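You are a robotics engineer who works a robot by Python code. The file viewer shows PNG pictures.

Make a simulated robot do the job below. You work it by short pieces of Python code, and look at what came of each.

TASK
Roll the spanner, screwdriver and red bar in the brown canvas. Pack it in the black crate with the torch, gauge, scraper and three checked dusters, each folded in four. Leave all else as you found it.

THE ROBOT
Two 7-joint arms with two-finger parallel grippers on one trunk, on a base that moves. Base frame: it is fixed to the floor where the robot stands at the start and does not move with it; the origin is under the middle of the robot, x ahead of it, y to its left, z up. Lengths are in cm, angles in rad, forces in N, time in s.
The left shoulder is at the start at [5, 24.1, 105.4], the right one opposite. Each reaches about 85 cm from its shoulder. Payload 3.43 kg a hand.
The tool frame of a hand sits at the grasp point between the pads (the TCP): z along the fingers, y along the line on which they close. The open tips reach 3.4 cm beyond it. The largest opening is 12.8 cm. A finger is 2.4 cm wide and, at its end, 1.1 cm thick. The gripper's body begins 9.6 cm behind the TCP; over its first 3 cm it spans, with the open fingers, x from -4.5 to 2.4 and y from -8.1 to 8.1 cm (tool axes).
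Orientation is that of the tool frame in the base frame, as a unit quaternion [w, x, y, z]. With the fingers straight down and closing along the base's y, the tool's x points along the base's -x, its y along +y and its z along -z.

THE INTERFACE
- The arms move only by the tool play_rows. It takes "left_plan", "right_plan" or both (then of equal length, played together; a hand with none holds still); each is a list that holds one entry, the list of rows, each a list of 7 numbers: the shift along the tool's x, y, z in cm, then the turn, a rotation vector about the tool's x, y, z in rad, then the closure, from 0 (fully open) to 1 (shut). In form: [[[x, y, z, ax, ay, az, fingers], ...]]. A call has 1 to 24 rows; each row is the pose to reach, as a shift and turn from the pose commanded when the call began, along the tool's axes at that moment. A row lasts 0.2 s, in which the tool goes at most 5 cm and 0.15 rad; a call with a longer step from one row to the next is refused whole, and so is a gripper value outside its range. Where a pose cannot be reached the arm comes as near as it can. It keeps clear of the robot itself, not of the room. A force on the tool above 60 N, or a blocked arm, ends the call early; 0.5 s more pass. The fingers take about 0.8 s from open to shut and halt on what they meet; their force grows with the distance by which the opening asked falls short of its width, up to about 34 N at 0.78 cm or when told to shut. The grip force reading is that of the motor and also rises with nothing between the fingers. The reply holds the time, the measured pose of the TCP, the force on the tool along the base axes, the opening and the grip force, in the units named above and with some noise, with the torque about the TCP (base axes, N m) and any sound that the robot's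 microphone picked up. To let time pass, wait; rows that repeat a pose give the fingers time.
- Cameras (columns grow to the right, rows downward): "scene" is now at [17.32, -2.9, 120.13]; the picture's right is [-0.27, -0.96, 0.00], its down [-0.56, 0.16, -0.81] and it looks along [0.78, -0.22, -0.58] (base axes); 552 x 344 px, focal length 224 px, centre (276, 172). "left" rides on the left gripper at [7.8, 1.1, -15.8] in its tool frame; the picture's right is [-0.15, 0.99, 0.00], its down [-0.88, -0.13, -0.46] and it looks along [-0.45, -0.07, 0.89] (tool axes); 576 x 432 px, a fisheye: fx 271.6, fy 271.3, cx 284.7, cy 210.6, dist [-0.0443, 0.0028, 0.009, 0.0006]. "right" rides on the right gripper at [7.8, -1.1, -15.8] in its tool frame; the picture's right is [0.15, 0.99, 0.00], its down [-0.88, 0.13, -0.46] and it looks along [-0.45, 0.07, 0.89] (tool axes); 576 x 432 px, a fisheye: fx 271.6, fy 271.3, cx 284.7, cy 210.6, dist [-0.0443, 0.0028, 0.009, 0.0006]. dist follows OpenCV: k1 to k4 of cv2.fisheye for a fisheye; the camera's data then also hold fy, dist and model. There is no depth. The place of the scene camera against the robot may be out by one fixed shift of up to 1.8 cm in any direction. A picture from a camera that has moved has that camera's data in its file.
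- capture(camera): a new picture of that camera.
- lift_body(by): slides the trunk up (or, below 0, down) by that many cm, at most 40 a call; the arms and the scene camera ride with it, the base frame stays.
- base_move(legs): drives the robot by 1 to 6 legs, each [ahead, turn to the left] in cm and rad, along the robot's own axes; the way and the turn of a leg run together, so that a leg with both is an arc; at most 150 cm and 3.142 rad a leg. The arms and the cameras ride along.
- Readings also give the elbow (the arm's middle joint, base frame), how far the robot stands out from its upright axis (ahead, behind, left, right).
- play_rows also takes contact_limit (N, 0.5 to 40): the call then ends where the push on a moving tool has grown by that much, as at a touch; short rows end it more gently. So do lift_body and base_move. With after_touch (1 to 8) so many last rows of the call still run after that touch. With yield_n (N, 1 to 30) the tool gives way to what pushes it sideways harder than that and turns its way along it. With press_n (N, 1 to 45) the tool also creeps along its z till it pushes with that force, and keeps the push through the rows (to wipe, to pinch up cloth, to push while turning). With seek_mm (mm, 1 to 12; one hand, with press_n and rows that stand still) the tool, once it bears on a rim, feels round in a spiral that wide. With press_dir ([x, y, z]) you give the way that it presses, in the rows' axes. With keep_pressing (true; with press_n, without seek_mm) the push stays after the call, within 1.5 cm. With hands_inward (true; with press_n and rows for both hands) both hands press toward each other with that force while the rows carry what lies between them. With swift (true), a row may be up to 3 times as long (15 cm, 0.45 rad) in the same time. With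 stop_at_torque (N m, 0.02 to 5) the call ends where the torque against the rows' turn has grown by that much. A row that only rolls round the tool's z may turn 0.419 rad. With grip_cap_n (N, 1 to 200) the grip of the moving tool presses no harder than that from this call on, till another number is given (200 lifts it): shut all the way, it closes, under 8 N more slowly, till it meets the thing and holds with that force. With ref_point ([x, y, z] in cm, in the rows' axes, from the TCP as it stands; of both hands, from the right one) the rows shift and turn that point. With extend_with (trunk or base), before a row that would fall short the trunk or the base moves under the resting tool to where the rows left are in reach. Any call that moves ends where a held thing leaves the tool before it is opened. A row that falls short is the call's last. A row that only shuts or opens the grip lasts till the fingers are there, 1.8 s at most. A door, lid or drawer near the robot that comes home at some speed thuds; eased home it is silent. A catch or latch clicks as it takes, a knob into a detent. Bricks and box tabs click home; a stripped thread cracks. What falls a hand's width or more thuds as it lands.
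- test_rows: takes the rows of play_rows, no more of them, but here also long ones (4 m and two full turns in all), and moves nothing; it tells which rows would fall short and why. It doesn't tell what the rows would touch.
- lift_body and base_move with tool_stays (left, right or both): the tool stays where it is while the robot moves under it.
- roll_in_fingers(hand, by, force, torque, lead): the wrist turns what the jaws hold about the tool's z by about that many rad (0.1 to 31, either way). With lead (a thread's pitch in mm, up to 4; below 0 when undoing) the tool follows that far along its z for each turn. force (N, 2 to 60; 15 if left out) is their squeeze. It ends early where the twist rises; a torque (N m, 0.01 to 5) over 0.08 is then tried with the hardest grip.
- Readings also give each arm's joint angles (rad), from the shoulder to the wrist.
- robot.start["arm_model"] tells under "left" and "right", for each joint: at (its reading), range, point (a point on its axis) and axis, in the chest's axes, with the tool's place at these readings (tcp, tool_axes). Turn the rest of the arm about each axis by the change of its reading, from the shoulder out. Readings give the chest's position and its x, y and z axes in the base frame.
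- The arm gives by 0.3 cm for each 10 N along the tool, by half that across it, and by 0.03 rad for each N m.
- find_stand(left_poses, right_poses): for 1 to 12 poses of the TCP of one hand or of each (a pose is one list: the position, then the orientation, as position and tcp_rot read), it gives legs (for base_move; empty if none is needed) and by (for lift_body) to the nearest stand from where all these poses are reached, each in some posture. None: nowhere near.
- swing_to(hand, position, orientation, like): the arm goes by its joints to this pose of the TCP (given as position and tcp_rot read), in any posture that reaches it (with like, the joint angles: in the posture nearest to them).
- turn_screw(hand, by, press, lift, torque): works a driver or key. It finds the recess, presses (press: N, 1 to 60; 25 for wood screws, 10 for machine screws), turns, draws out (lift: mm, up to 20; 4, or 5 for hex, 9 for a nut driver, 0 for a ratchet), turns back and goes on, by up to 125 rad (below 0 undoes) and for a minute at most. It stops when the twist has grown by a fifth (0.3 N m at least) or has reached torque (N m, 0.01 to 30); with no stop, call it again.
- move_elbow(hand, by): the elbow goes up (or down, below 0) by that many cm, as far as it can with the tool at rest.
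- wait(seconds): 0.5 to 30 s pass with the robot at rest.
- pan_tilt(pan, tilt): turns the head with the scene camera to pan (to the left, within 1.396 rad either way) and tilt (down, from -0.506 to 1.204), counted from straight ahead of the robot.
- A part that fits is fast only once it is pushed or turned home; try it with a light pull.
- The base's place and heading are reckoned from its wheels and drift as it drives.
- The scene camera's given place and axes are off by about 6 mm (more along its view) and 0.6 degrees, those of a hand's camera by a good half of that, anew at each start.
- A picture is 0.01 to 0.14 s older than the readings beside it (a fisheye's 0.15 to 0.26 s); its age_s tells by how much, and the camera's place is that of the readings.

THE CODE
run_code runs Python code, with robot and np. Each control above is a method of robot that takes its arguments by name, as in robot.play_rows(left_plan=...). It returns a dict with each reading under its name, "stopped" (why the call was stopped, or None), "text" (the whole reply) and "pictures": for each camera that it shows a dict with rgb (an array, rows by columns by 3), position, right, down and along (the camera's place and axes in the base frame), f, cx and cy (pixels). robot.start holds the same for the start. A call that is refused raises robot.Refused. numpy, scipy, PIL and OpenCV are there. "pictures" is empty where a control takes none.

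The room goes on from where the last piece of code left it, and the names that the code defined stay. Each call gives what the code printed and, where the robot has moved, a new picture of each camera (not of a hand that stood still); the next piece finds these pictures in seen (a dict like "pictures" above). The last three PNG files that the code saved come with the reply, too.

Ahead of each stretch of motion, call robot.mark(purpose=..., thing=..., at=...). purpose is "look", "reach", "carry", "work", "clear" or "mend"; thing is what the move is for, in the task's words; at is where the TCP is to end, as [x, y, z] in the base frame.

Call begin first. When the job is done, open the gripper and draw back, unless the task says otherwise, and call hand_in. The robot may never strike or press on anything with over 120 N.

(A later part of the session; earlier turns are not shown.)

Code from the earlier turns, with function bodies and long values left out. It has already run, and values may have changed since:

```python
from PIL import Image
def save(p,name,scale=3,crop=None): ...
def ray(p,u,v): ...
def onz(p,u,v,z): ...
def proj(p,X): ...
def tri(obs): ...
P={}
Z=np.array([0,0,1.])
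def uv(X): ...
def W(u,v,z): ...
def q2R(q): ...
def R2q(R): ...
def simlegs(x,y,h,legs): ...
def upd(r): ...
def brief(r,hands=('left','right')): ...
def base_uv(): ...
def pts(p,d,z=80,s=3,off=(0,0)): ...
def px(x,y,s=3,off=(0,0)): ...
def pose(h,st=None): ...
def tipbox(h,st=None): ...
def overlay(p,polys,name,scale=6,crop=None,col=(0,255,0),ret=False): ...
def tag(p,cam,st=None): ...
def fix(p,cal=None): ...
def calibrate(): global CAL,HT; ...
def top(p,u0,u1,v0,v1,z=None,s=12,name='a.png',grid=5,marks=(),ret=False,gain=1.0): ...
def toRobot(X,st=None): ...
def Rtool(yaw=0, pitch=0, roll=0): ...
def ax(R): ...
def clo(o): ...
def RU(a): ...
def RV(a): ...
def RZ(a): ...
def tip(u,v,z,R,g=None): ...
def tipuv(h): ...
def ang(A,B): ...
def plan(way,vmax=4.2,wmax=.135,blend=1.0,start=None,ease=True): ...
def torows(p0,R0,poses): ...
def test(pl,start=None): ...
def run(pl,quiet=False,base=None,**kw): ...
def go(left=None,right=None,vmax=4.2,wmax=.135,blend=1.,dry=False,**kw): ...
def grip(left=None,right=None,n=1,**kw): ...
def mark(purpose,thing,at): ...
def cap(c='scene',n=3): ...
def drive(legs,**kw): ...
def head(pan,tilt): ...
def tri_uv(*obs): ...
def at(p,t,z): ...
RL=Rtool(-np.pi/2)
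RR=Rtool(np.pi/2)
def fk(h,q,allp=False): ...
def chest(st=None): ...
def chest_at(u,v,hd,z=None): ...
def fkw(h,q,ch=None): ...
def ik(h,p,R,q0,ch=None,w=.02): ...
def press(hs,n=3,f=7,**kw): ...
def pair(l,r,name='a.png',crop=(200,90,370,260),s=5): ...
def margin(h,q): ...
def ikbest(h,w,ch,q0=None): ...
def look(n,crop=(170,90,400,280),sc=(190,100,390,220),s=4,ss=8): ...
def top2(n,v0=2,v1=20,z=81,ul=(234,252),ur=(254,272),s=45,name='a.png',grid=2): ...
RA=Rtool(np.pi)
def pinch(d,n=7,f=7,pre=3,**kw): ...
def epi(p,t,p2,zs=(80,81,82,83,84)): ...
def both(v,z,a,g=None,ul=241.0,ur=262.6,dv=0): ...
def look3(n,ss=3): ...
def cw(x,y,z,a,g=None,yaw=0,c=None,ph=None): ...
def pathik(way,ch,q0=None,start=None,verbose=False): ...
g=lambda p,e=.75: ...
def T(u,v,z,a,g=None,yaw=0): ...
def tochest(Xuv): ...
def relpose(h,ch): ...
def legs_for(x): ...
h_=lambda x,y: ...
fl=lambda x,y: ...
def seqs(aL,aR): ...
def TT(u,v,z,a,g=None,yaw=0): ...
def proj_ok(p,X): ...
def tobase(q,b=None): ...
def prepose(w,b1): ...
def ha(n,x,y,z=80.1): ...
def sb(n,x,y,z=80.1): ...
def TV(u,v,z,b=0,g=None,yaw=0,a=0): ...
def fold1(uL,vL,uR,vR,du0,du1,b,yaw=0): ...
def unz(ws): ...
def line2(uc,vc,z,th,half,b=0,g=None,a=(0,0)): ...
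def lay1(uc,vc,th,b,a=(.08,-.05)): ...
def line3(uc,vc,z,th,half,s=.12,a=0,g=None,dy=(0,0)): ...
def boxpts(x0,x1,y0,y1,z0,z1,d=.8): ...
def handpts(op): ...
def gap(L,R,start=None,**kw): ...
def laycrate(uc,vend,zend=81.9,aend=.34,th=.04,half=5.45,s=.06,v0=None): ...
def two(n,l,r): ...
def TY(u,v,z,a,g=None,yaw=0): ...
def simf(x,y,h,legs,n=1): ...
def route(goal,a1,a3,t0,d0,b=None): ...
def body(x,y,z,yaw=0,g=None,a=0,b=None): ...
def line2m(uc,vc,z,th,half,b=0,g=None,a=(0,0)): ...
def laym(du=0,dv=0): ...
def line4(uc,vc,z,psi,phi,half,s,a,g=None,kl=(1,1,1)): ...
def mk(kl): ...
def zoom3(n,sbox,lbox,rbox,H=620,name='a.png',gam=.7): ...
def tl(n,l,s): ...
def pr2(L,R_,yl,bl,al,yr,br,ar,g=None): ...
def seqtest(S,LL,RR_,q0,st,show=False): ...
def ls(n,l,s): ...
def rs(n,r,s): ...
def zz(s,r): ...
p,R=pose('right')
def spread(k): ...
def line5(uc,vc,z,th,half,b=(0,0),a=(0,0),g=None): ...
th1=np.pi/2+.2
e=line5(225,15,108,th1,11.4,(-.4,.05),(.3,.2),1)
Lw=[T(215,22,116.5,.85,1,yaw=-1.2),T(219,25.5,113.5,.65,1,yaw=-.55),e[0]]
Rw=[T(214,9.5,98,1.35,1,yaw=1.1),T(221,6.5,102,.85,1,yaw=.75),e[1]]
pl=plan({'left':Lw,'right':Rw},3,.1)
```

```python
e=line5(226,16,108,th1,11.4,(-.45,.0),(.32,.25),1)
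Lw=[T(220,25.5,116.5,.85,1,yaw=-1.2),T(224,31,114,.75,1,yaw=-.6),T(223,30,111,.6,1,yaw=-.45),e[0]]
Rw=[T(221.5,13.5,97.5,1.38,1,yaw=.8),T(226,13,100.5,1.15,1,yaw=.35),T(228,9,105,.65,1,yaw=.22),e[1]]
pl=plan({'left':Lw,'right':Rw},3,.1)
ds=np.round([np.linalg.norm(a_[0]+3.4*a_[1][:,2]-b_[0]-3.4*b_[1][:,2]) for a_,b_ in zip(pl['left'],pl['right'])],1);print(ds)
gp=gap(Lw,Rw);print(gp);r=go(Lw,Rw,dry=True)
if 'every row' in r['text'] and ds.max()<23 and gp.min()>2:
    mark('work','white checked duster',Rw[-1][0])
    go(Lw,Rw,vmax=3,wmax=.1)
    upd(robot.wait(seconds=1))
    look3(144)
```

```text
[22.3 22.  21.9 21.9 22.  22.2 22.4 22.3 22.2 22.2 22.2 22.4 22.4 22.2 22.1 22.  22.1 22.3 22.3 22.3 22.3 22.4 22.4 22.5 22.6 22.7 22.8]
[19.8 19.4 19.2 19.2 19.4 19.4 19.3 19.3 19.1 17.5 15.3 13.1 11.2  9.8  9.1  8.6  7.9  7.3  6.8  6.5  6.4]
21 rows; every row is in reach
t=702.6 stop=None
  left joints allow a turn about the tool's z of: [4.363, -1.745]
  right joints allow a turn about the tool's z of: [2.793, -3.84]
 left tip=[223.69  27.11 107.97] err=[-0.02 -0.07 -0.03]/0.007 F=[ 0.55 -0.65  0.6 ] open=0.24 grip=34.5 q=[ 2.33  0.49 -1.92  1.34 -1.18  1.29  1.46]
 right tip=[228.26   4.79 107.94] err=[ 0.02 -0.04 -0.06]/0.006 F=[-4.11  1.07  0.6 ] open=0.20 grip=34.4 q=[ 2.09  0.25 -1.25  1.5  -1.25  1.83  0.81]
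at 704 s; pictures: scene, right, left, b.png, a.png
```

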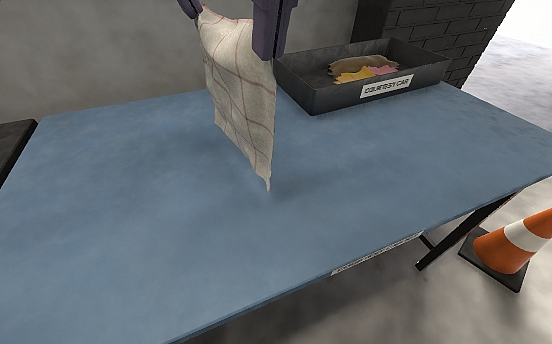

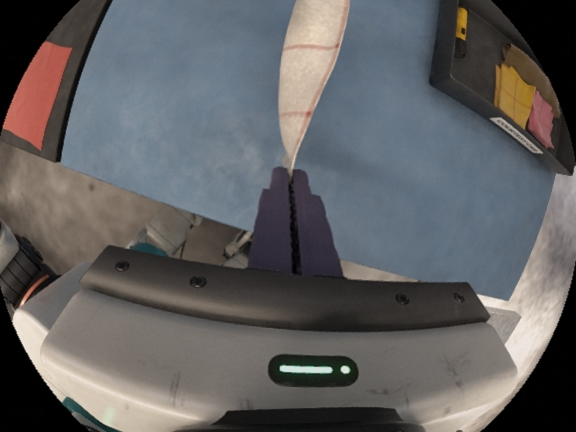

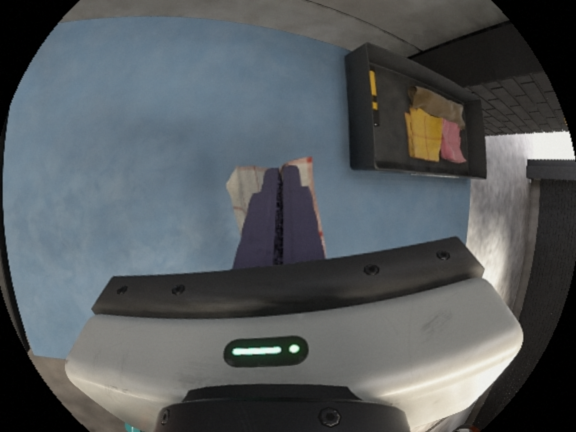

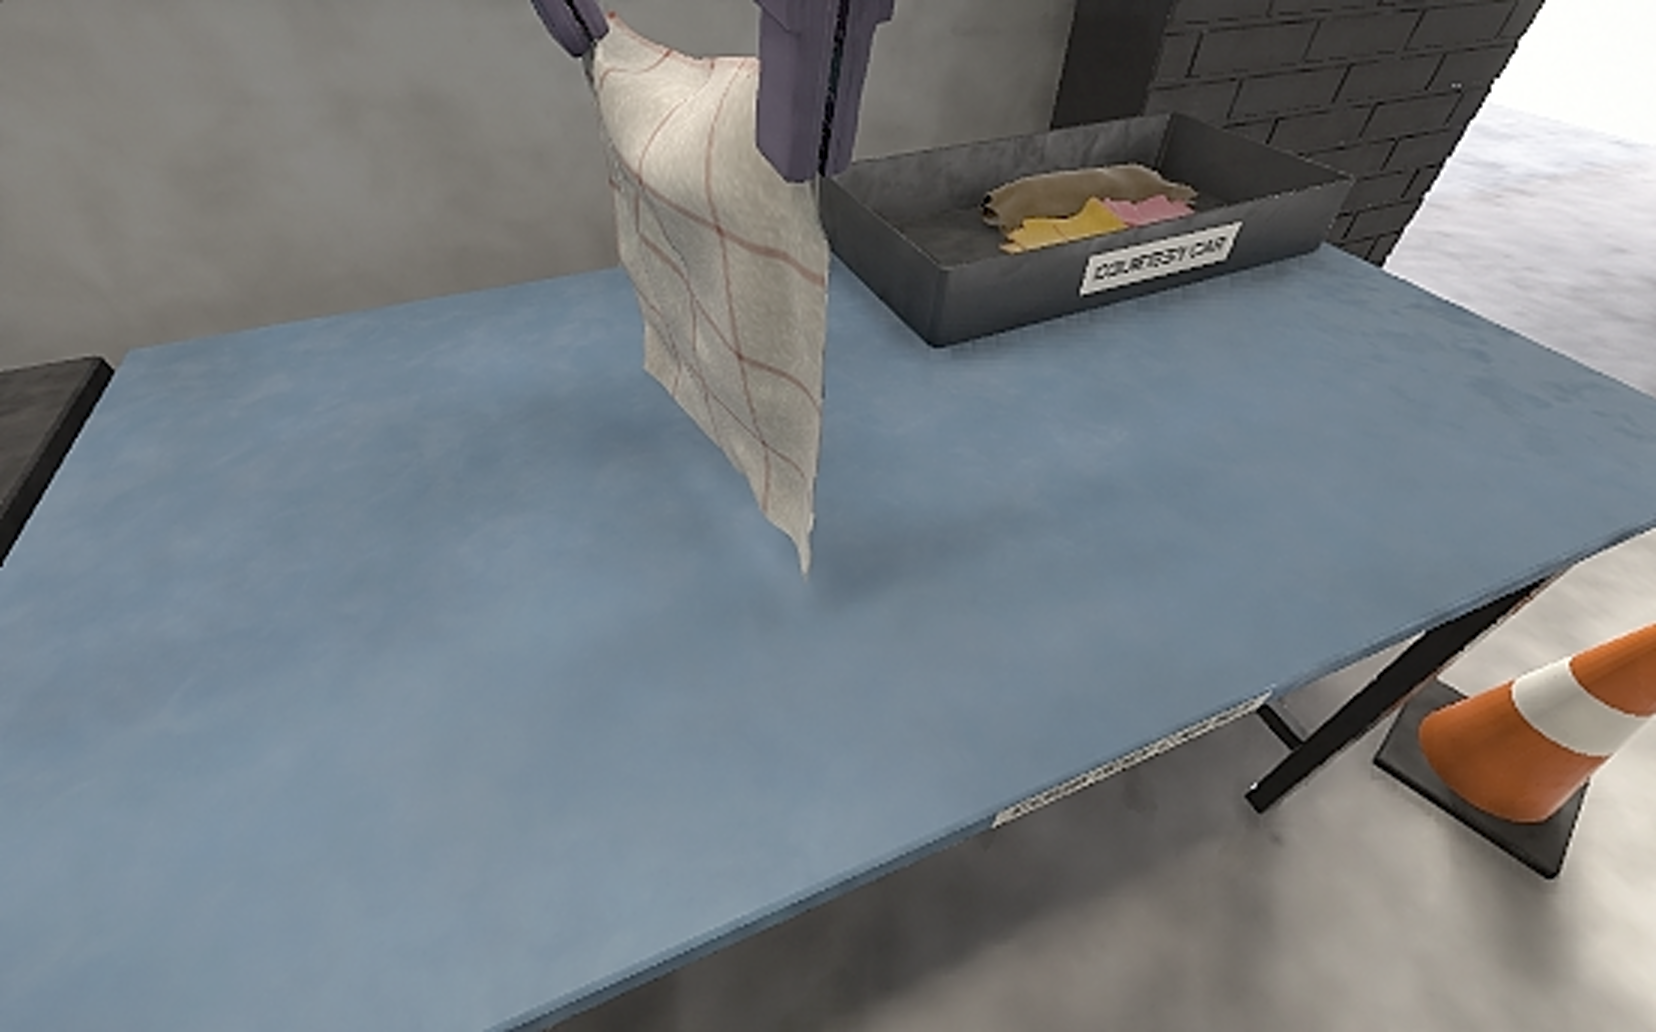

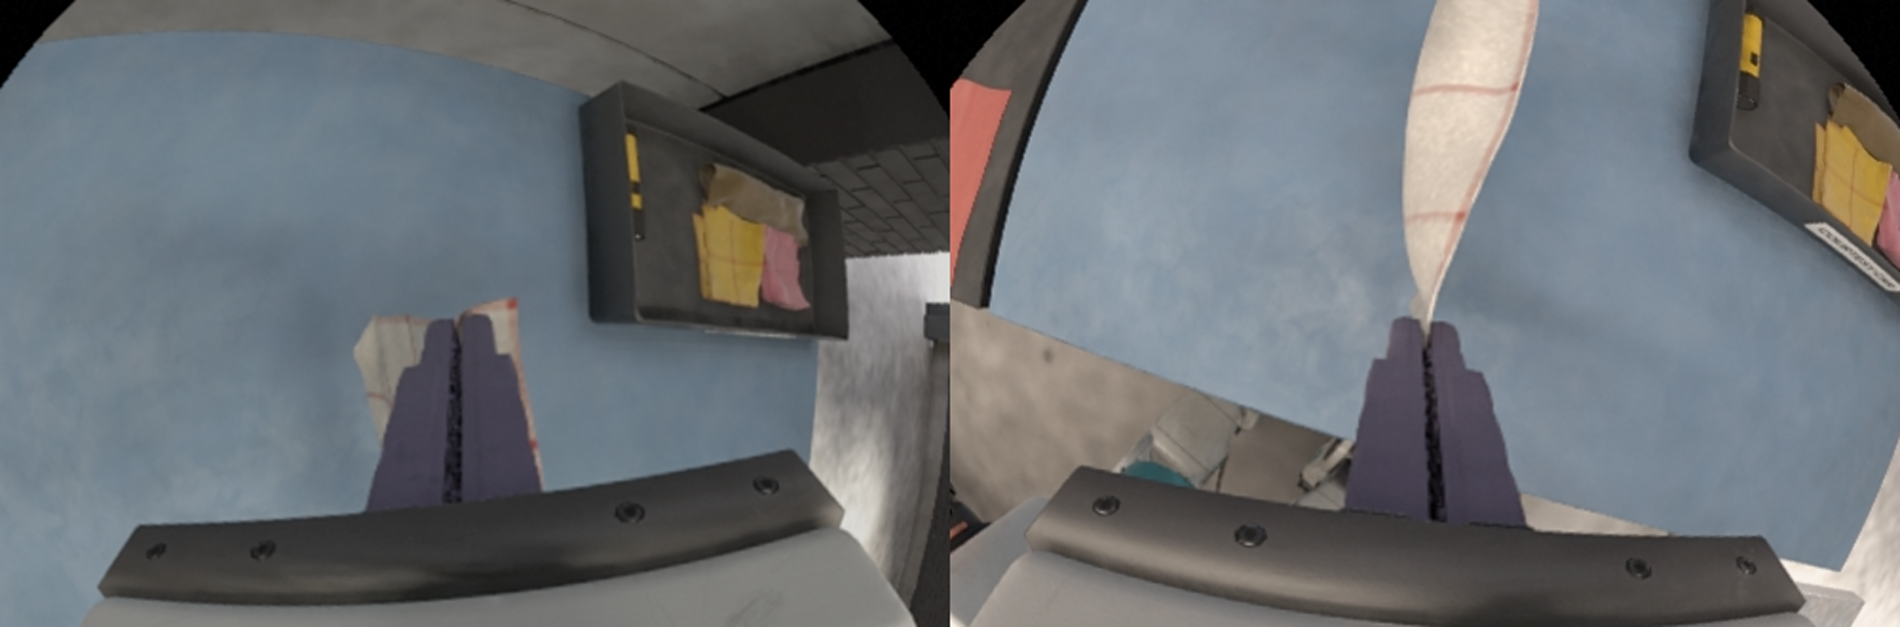

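```python
def line6(uc,vc,z,th,half,b=(0,0),a=(0,0),g=None,du=(0,0)):
    d=np.array([np.cos(th),np.sin(th)]);n=np.array([d[1],-d[0]]);R=[RZ(th-np.pi/2)@RV(y)@RU(x)@RA for x,y in zip(a,b)]
    return tip(uc+half*d[0]+du[0]*n[0],vc+half*d[1]+du[0]*n[1],z[0],R[0],g),tip(uc-half*d[0]+du[1]*n[0],vc-half*d[1]+du[1]*n[1],z[1],R[1],g)
th1=np.pi/2+.1
ws=[line6(231,16,(104,105.6),th1,11.55,(-.55,-.15),(.25,.1),1),line6(222,15.2,(96.5,98),th1,11.55,(-.4,-.1),(.15,.05),1),line6(211,14.2,(89,90.3),th1,11.55,(-.15,.05),(.05,.02),1)]
L,R_=unz(ws);gp=gap(L,R_);print(gp);r=go(L,R_,dry=True)
print(pathik({'left':L,'right':R_},chest_at(*base_uv())))
if 'every row' in r['text'] and gp.min()>2:
    mark('work','white checked duster',R_[-1][0])
    go(L,R_,vmax=1.7,wmax=.08,blend=.6)
    look3(145)
    top(P['s145'],200,240,-4,34,z=80.2,s=24,grid=2,name='c.png')
```

```text
[6.2 5.6 5.2 5.  5.  5.2 5.5 6.  6.4 6.6]
10 rows; every row is in reach
{'left': (np.float64(0.0), 1, array([0.67, 0.88, 0.52, 1.02, 1.69, 0.64, 1.56]), array([ 2.11,  0.77, -2.04,  1.5 , -1.17,  1.37,  1.11])), 'right': (np.float64(0.0), 1, array([0.87, 0.23, 1.11, 1.03, 1.57, 0.07, 1.84]), array([ 1.86, -0.18, -1.46,  1.43, -1.3 ,  1.62,  1.16]))}
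t=709.0 stop=None
  left joints allow a turn about the tool's z of: [4.189, -2.094]
  right joints allow a turn about the tool's z of: [1.92, -4.189]
 left tip=[209.81  25.74  89.04] err=[-0.04  0.03  0.04]/0.003 F=[ 0.26 -0.44  0.1 ] open=0.24 grip=34.1 q=[ 2.11  0.77 -2.04  1.5  -1.17  1.37  1.11]
 right tip=[212.29   2.73  90.25] err=[ 0.12  0.04 -0.05]/0.008 F=[1.09 0.5  2.  ] open=0.20 grip=34.1 q=[ 2.04 -0.17 -1.64  1.43 -1.09  1.45  1.08]
at 709 s; pictures: scene, right, left, b.png, a.png, c.png
```

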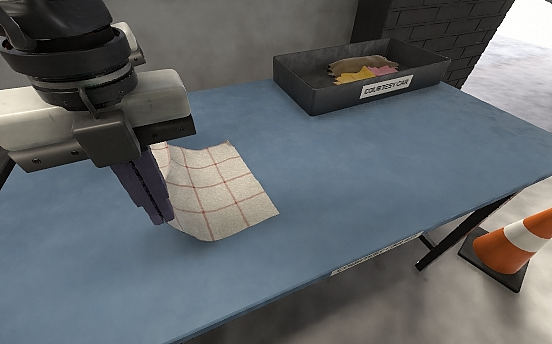

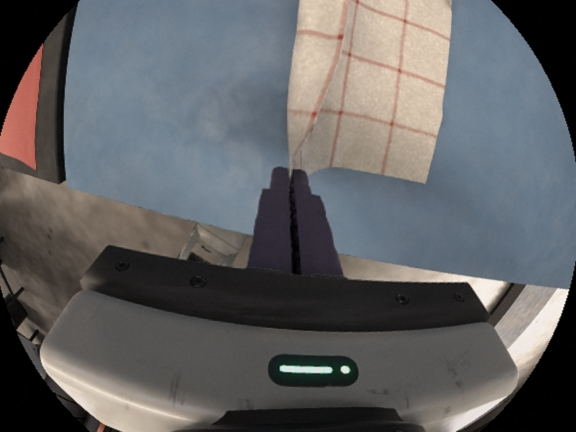

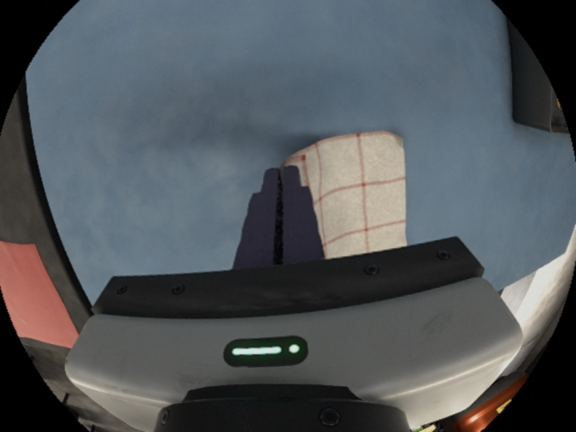

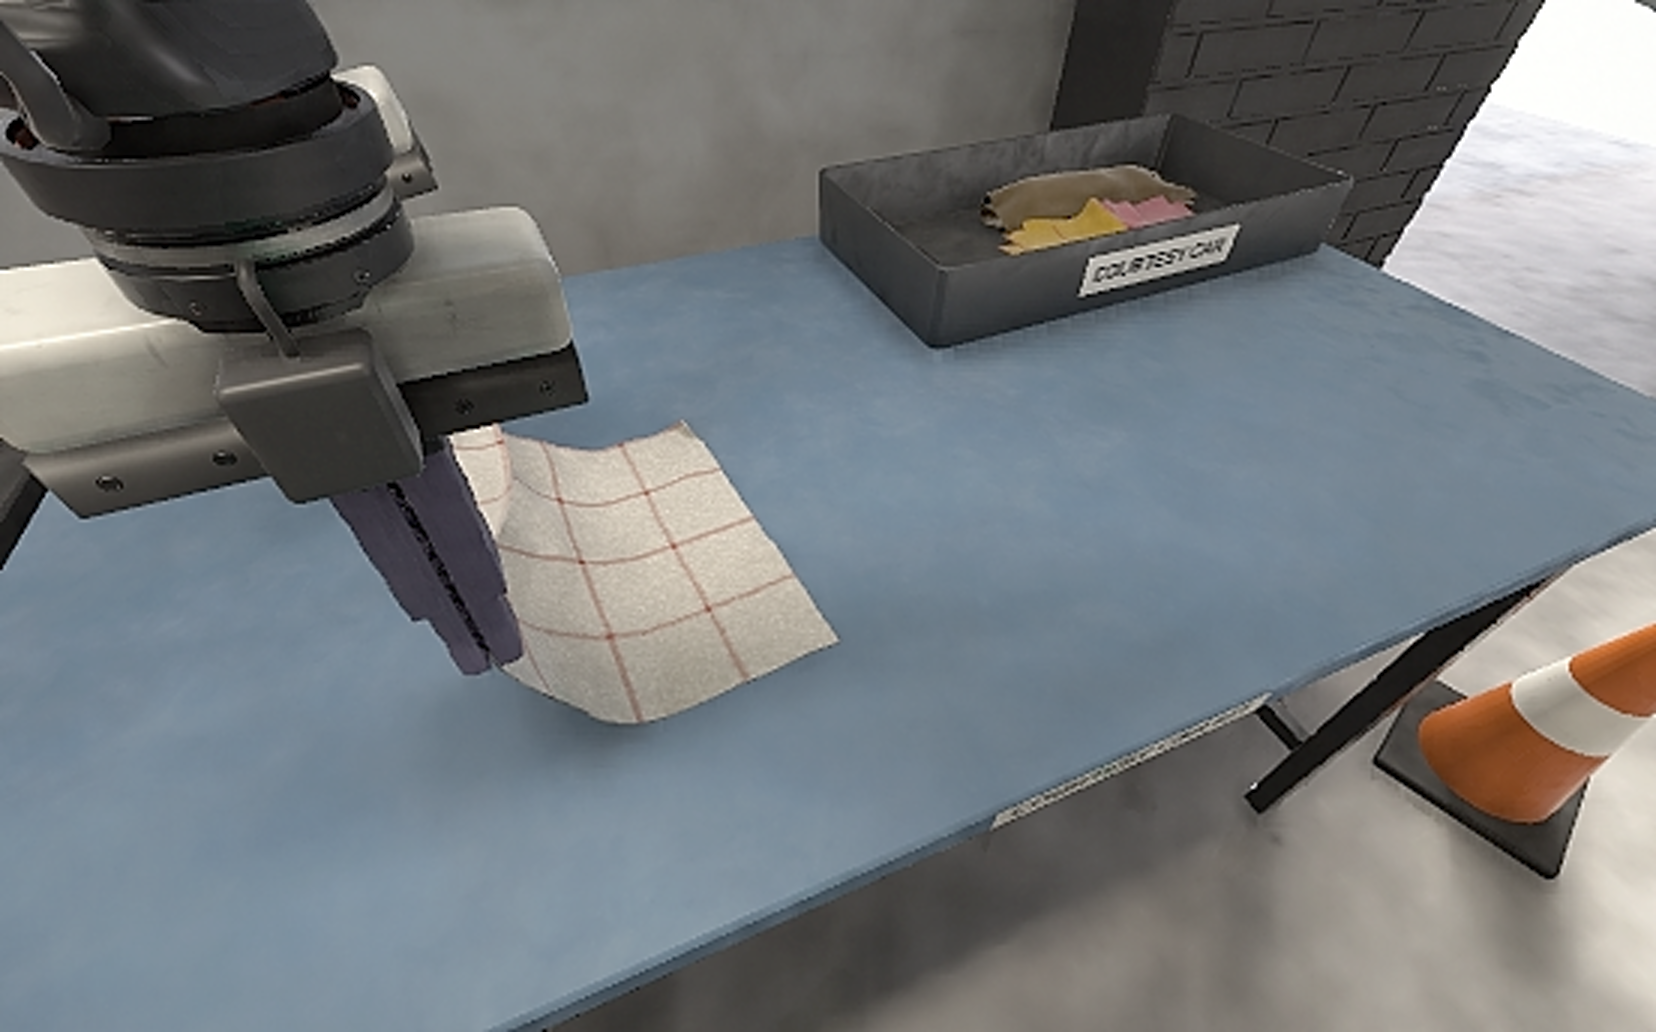

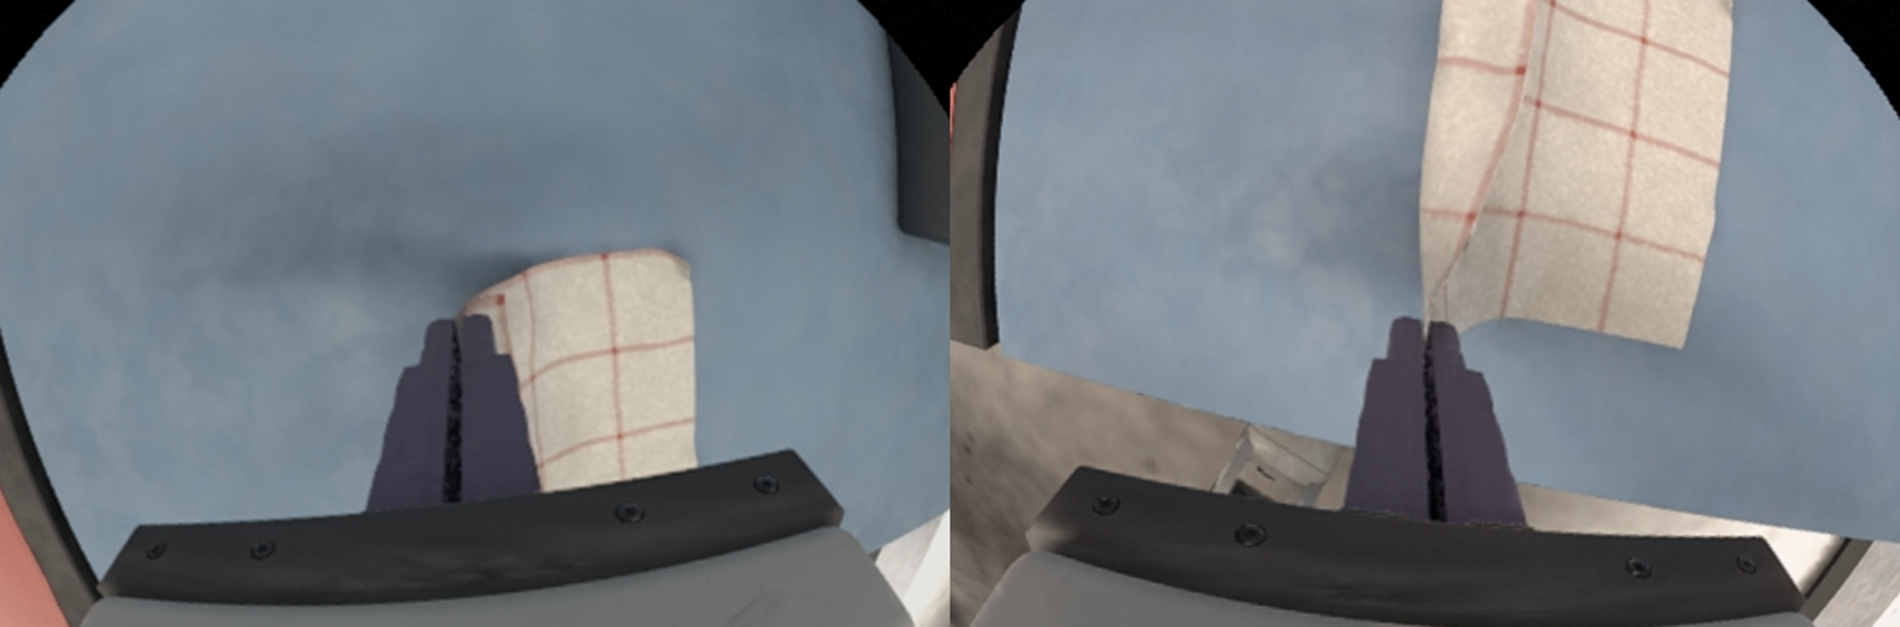

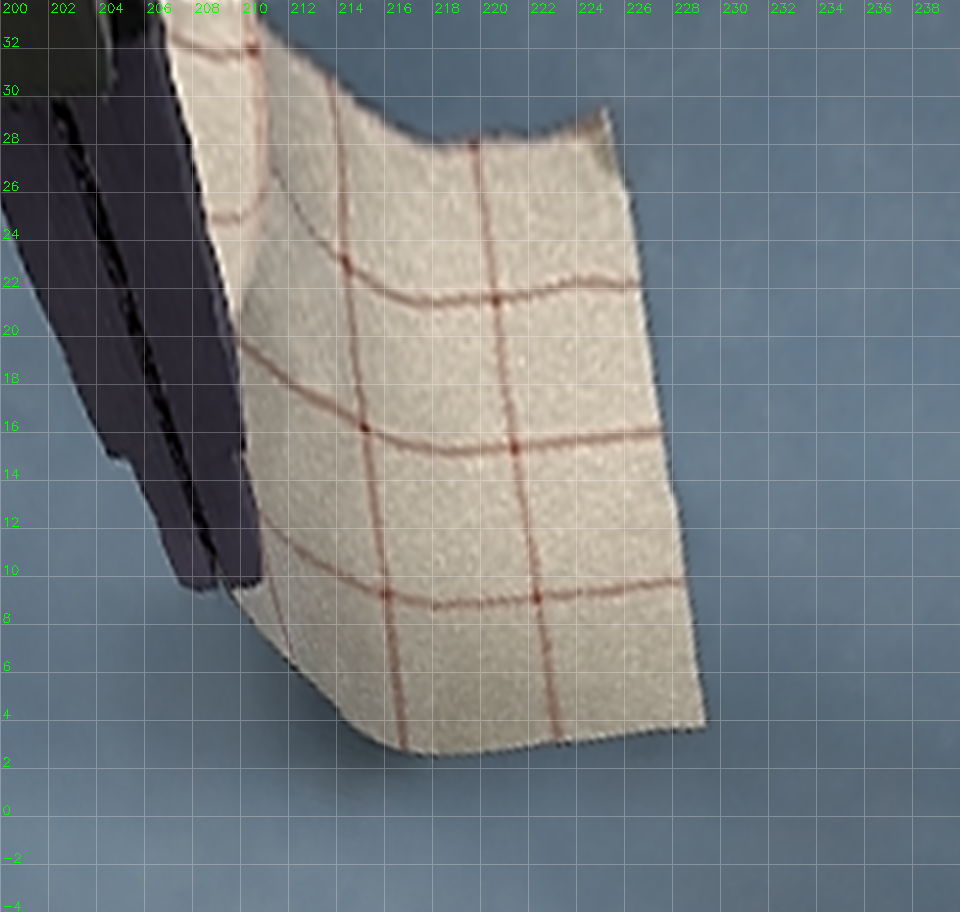

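```python
print('C',rs(145,(1684,348),(838,641)),ha(145,1684,348,80.2))
print('D',ls(145,(690,265),(684,421)),ha(145,690,265,80.2))
print('e1 line',ls(145,(605,256),(624,444)),'mid near',rs(145,(1503,318),(640,722)),'mid far',ls(145,(527,273),(548,447)))
a=top(P['l145'],208,232,14,34,z=80.2,s=36,grid=2,ret=True);b=top(P['r145'],208,232,-2,18,z=80.2,s=36,grid=2,ret=True)
Image.fromarray(np.hstack([a,b])).save('a.png')
zoom3(145,(200,125,250,175),(370,110,430,170),None,H=600,name='b.png',gam=1)
```

```text
C (array([229.33,   3.6 ,  80.4 ]), array([0.03, 0.03])) [229.49   3.57  80.2 ]
D (array([225.19,  27.51,  81.48]), array([0.03, 0.03])) [226.05  27.3   80.2 ]
e1 line (array([219.98,  27.91,  80.16]), array([0.09, 0.09])) mid near (array([216.92,   2.17,  81.13]), array([0.01, 0.01])) mid far (array([214.5 ,  27.36,  82.  ]), array([0.01, 0.01]))
at 709 s; pictures: a.png, b.png
```

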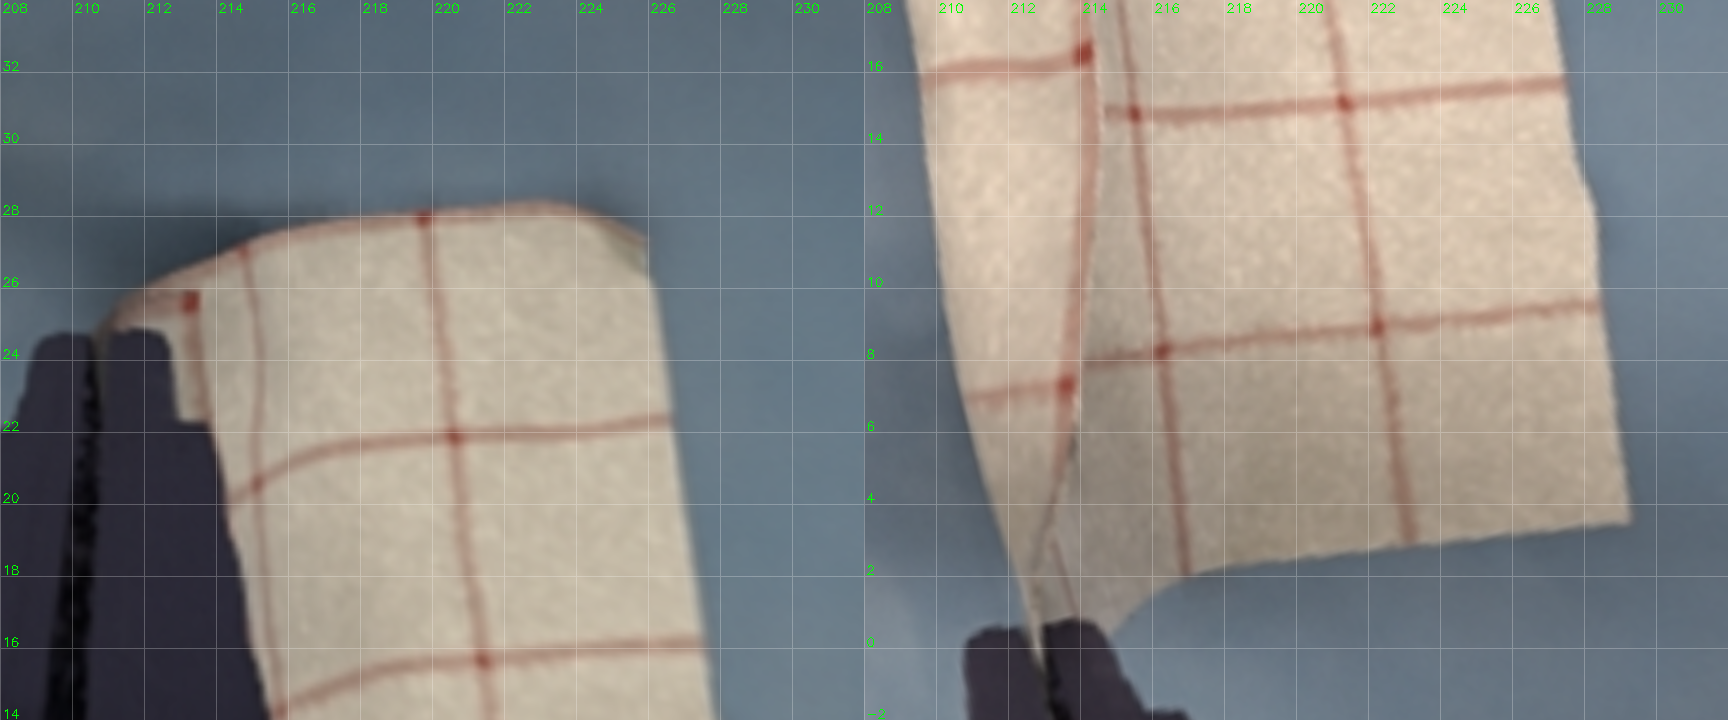

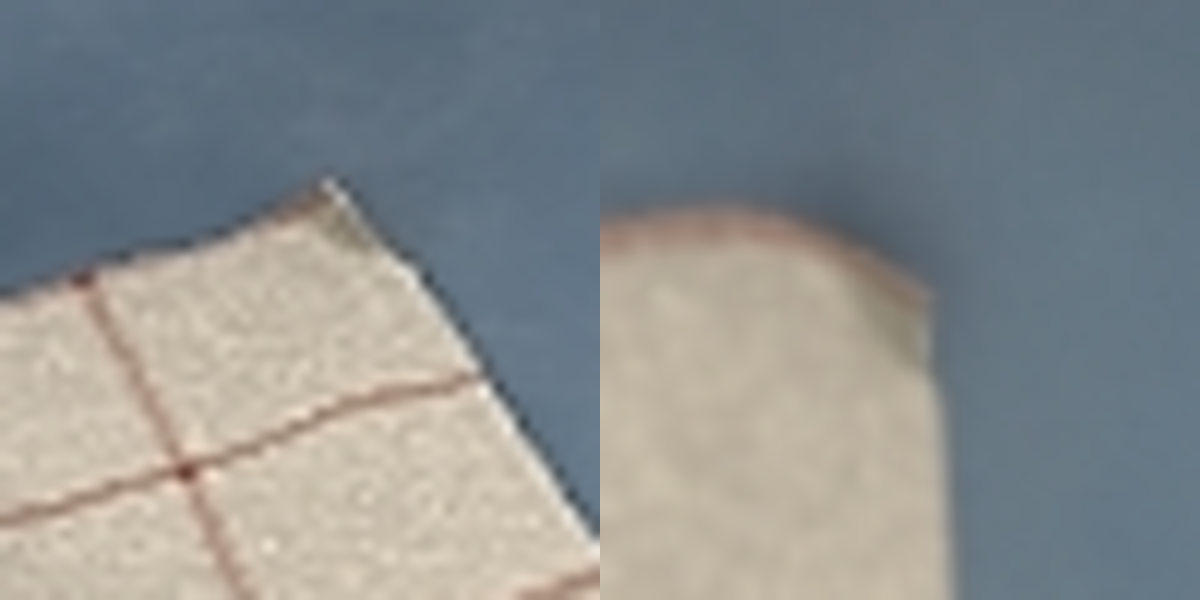

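```python
yw=.135
def HV(u,v,z,b,g=None,a=0): return tip(u,v,z,RZ(yw)@RV(b)@RU(a)@RA,g)
L=[HV(214.2,26,88.4,-.08,1,.04),HV(219.2,26.2,85.2,0,1,.03),HV(222.5,26.4,81.0,.03,1)]
R_=[HV(217.4,3,90,.1,1),HV(223.2,3.3,86,.22,1),HV(226.8,3.65,81.2,.3,1)]
gp=gap(L,R_);print(gp);r=go(L,R_,dry=True)
if 'every row' in r['text'] and gp.min()>2:
    mark('work','white checked duster',R_[-1][0])
    go(L,R_,vmax=1.4,wmax=.08,blend=.8)
    look3(146)
    a=top(P['l146'],208,234,12,34,z=80.5,s=34,grid=2,ret=True);b=top(P['r146'],208,234,-2,20,z=80.5,s=34,grid=2,ret=True)
    Image.fromarray(np.hstack([a,b])).save('a.png')
```

```text
[6.4 6.5 6.6 6.9 7.3 7.8 7.9]
7 rows; every row is in reach
t=712.5 stop=None
  left joints allow a turn about the tool's z of: [4.189, -1.92]
  right joints allow a turn about the tool's z of: [2.967, -3.665]
 left tip=[222.45  26.47  80.91] err=[-0.07  0.07 -0.09]/0.004 F=[ 0.67 -0.08 -1.  ] open=0.24 grip=33.0 q=[ 1.84  0.22 -2.06  0.95 -1.11  1.42  1.14]
 right tip=[226.75   3.53  81.19] err=[-0.04 -0.14 -0.01]/0.007 F=[-3.49  0.54  3.4 ] open=0.20 grip=33.6 q=[ 1.75  0.39 -1.72  1.72 -1.2   1.25  0.75]
at 713 s; pictures: scene, right, left, b.png, a.png
```

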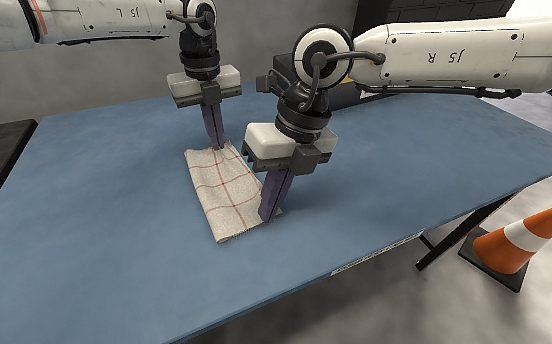

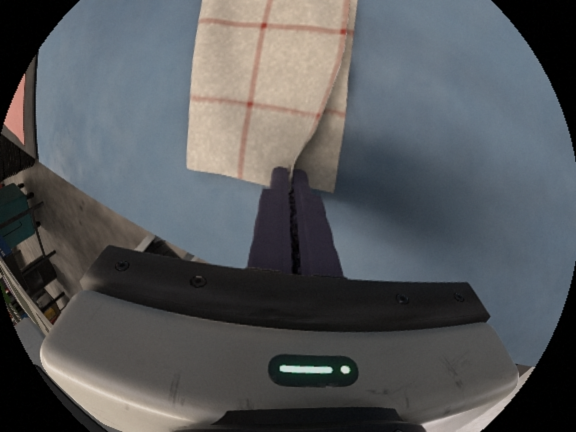

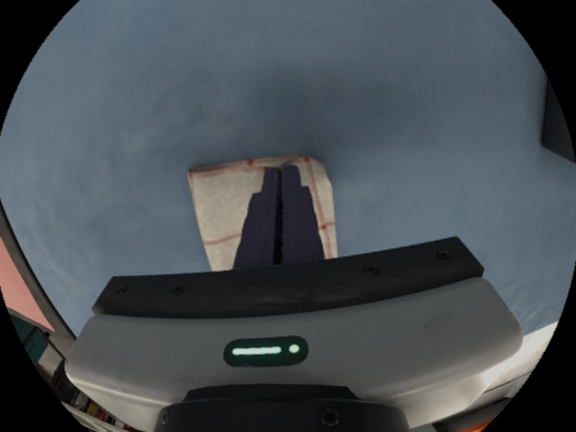

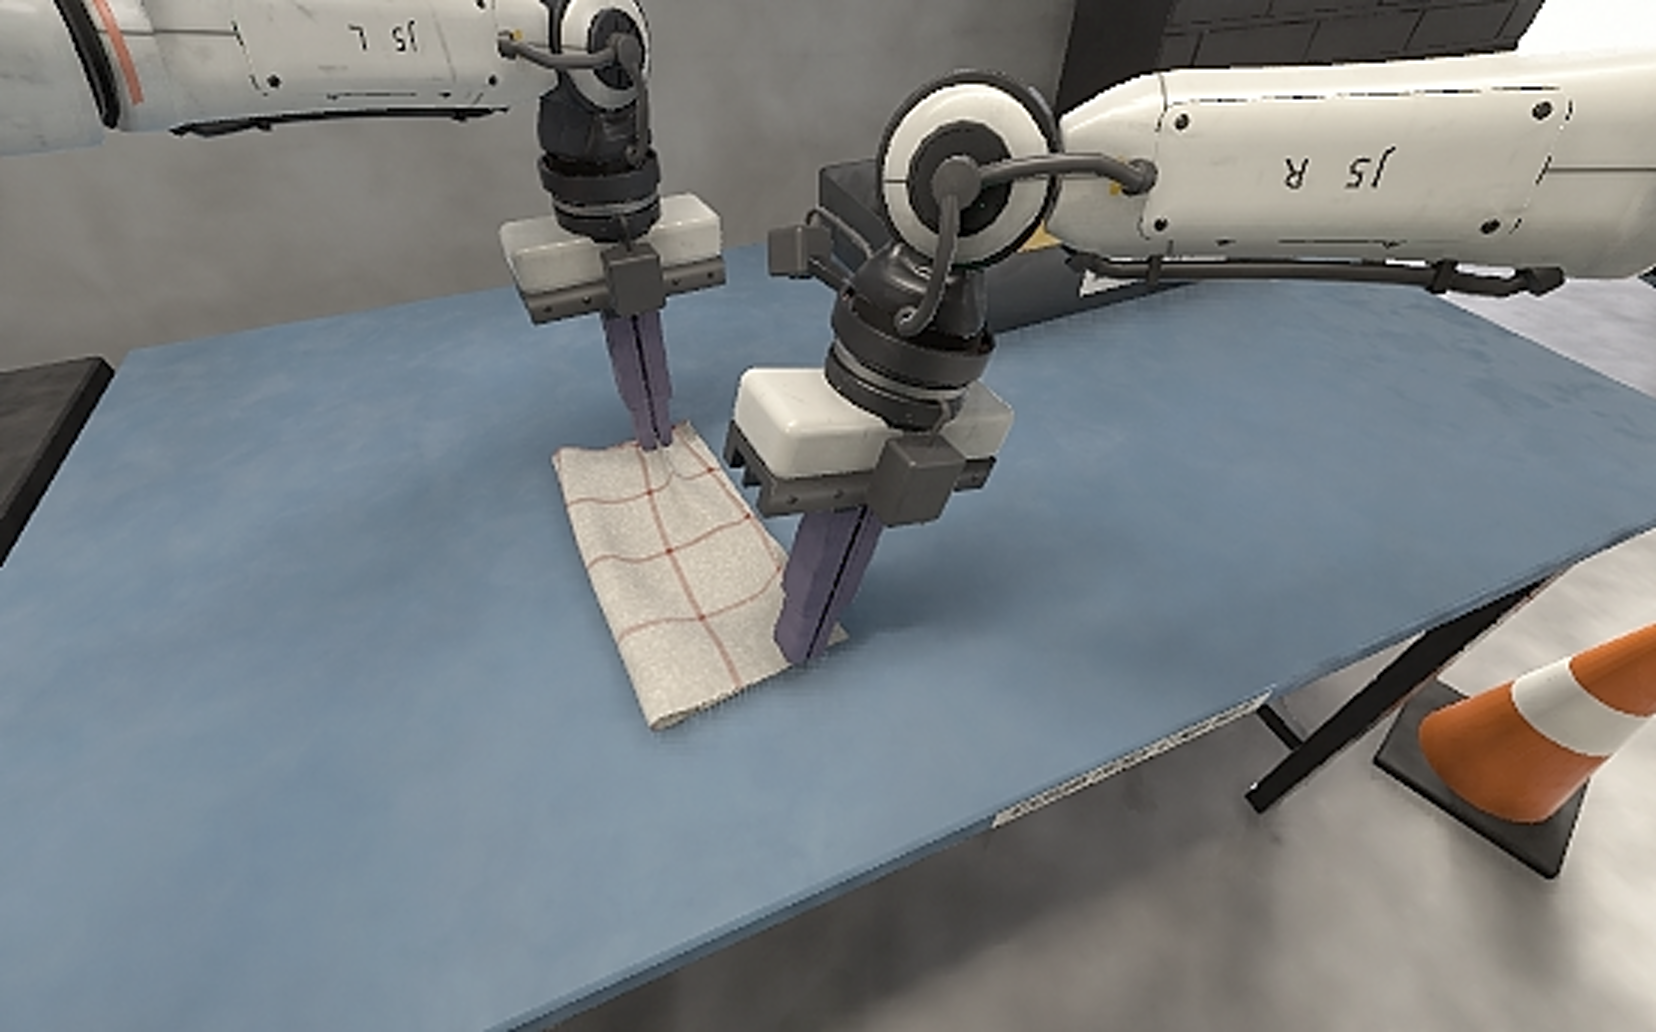

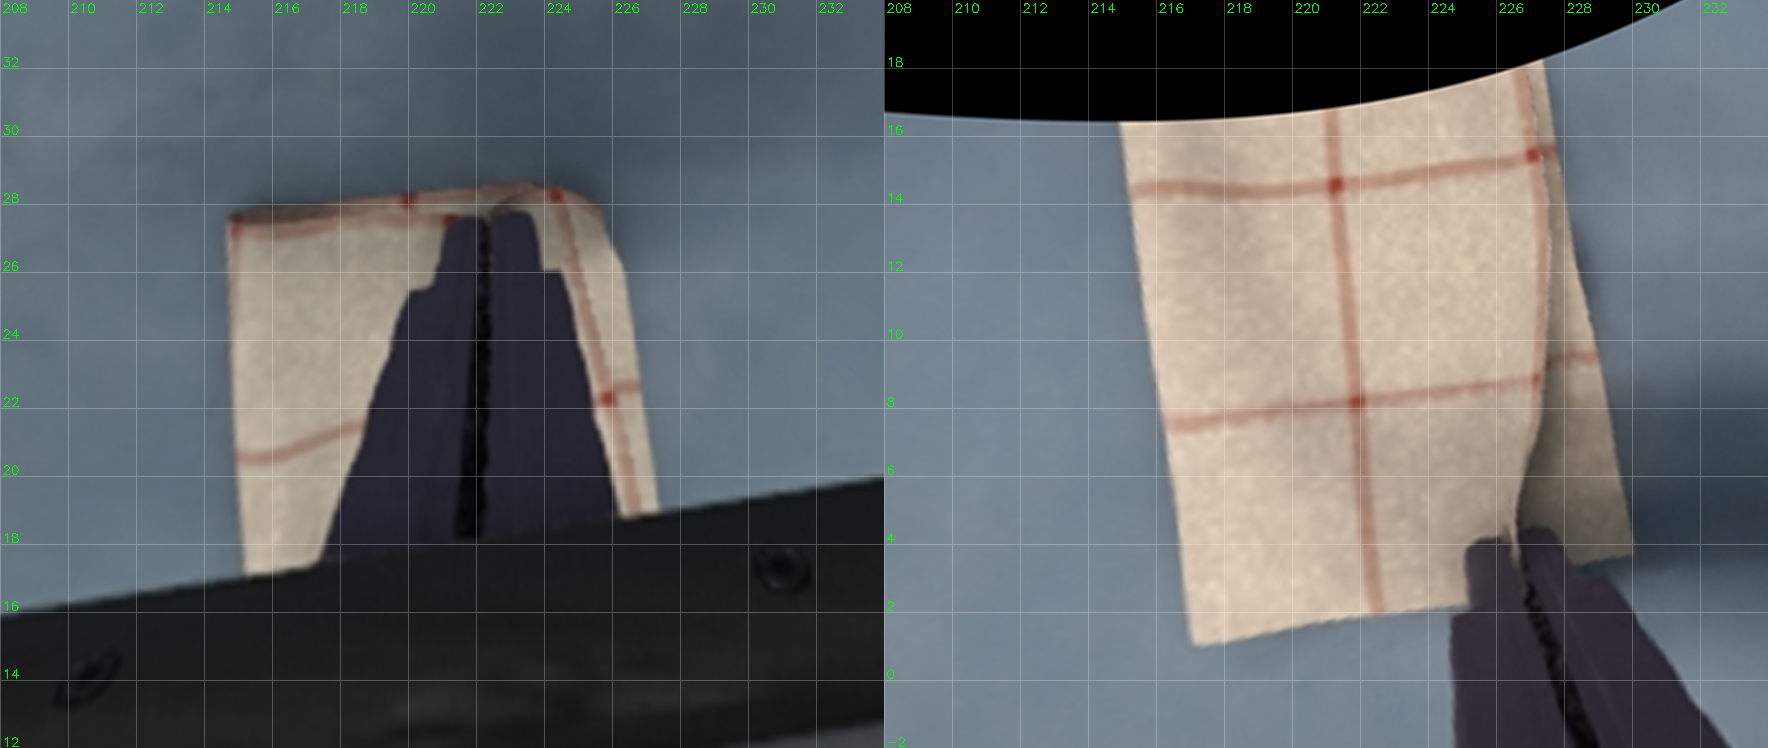

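```python
g_=clo(3)
hov=line3(221.4,14.7,86,.12,5.2,.04,0,clo(4.5))
L=[HV(223.2,26.5,82,.03,g_),HV(222,25,87,0,g_),tip(214,21,89,RZ(-.6)@RL,clo(4)),hov[0]]
R_=[HV(228.6,3.8,82,.28,g_),HV(231,4.5,87,.15,g_),tip(231,9,89,RZ(.8)@RR,clo(4)),hov[1]]
gp=gap(L,R_);print(gp);r=go(L,R_,dry=True)
print(pathik({'left':L,'right':R_},chest_at(*base_uv())))
if 'every row' in r['text'] and gp.min()>1.2:
    mark('clear','white checked duster',R_[1][0])
    grip(left=g_,right=g_)
    mark('reach','white checked duster',R_[-1][0])
    go(L,R_,vmax=2.5,wmax=.135)
    look3(147)
    a=top(P['l147'],208,234,-2,32,z=80.4,s=27,grid=2,ret=True);b=top(P['r147'],208,234,-2,32,z=80.4,s=27,grid=2,ret=True)
    Image.fromarray(np.hstack([a,b])).save('a.png')
```

```text
[ 8.   7.6  7.6  8.3  9.1 10.1  9.6  9.7  9.6  8.1  6.2  4.7  3.4  2.4  2.1  1.9]
16 rows; every row is in reach
{'left': (np.float64(0.0), 3, array([0.65, 0.62, 0.26, 0.74, 1.76, 0.54, 0.02]), array([ 2.32,  0.49, -2.31,  1.77, -0.95,  1.15,  2.98])), 'right': (np.float64(0.0), 13, array([0.96, 0.32, 0.66, 0.81, 1.67, 0.54, 0.92]), array([ 1.93, -0.08, -1.91,  1.02, -1.04,  1.44,  2.08]))}
t=713.5 stop=None
  left_mean force: [0.27, -0.62, -1.18]
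  right_mean force: [-3.06, 1.21, 3.23]
  left joints allow a turn about the tool's z of: [4.189, -1.92]
  right joints allow a turn about the tool's z of: [2.967, -3.665]
 left tip=[222.44  26.48  80.91] err=[ 0.02 -0.    0.  ]/0.010 F=[ 0.39 -0.5  -1.2 ] open=3.04 grip=0.0 q=[ 1.84  0.21 -2.06  0.95 -1.11  1.42  1.15]
 right tip=[226.77   3.6   81.21] err=[0.02 0.07 0.02]/0.000 F=[-3.26 -0.11  3.1 ] open=3.00 grip=0.0 q=[ 1.75  0.39 -1.72  1.71 -1.2   1.25  0.74]
t=717.4 stop=None
  left joints allow a turn about the tool's z of: [2.618, -0.175]
  right joints allow a turn about the tool's z of: [1.047, -2.618]
 left tip=[216.22  14.03  86.05] err=[-0.03 -0.04  0.05]/0.006 F=[ 0.95  0.02 -0.2 ] open=4.32 grip=0.1 q=[ 2.29  0.52 -2.26  1.77 -0.99  1.18  3.01]
 right tip=[226.52  15.31  85.95] err=[-0.04 -0.01 -0.05]/0.002 F=[-4.66 -0.94  0.7 ] open=4.40 grip=0.1 q=[ 1.93 -0.09 -1.91  1.02 -1.04  1.44  2.09]
at 717 s; pictures: scene, right, left, b.png, a.png
```

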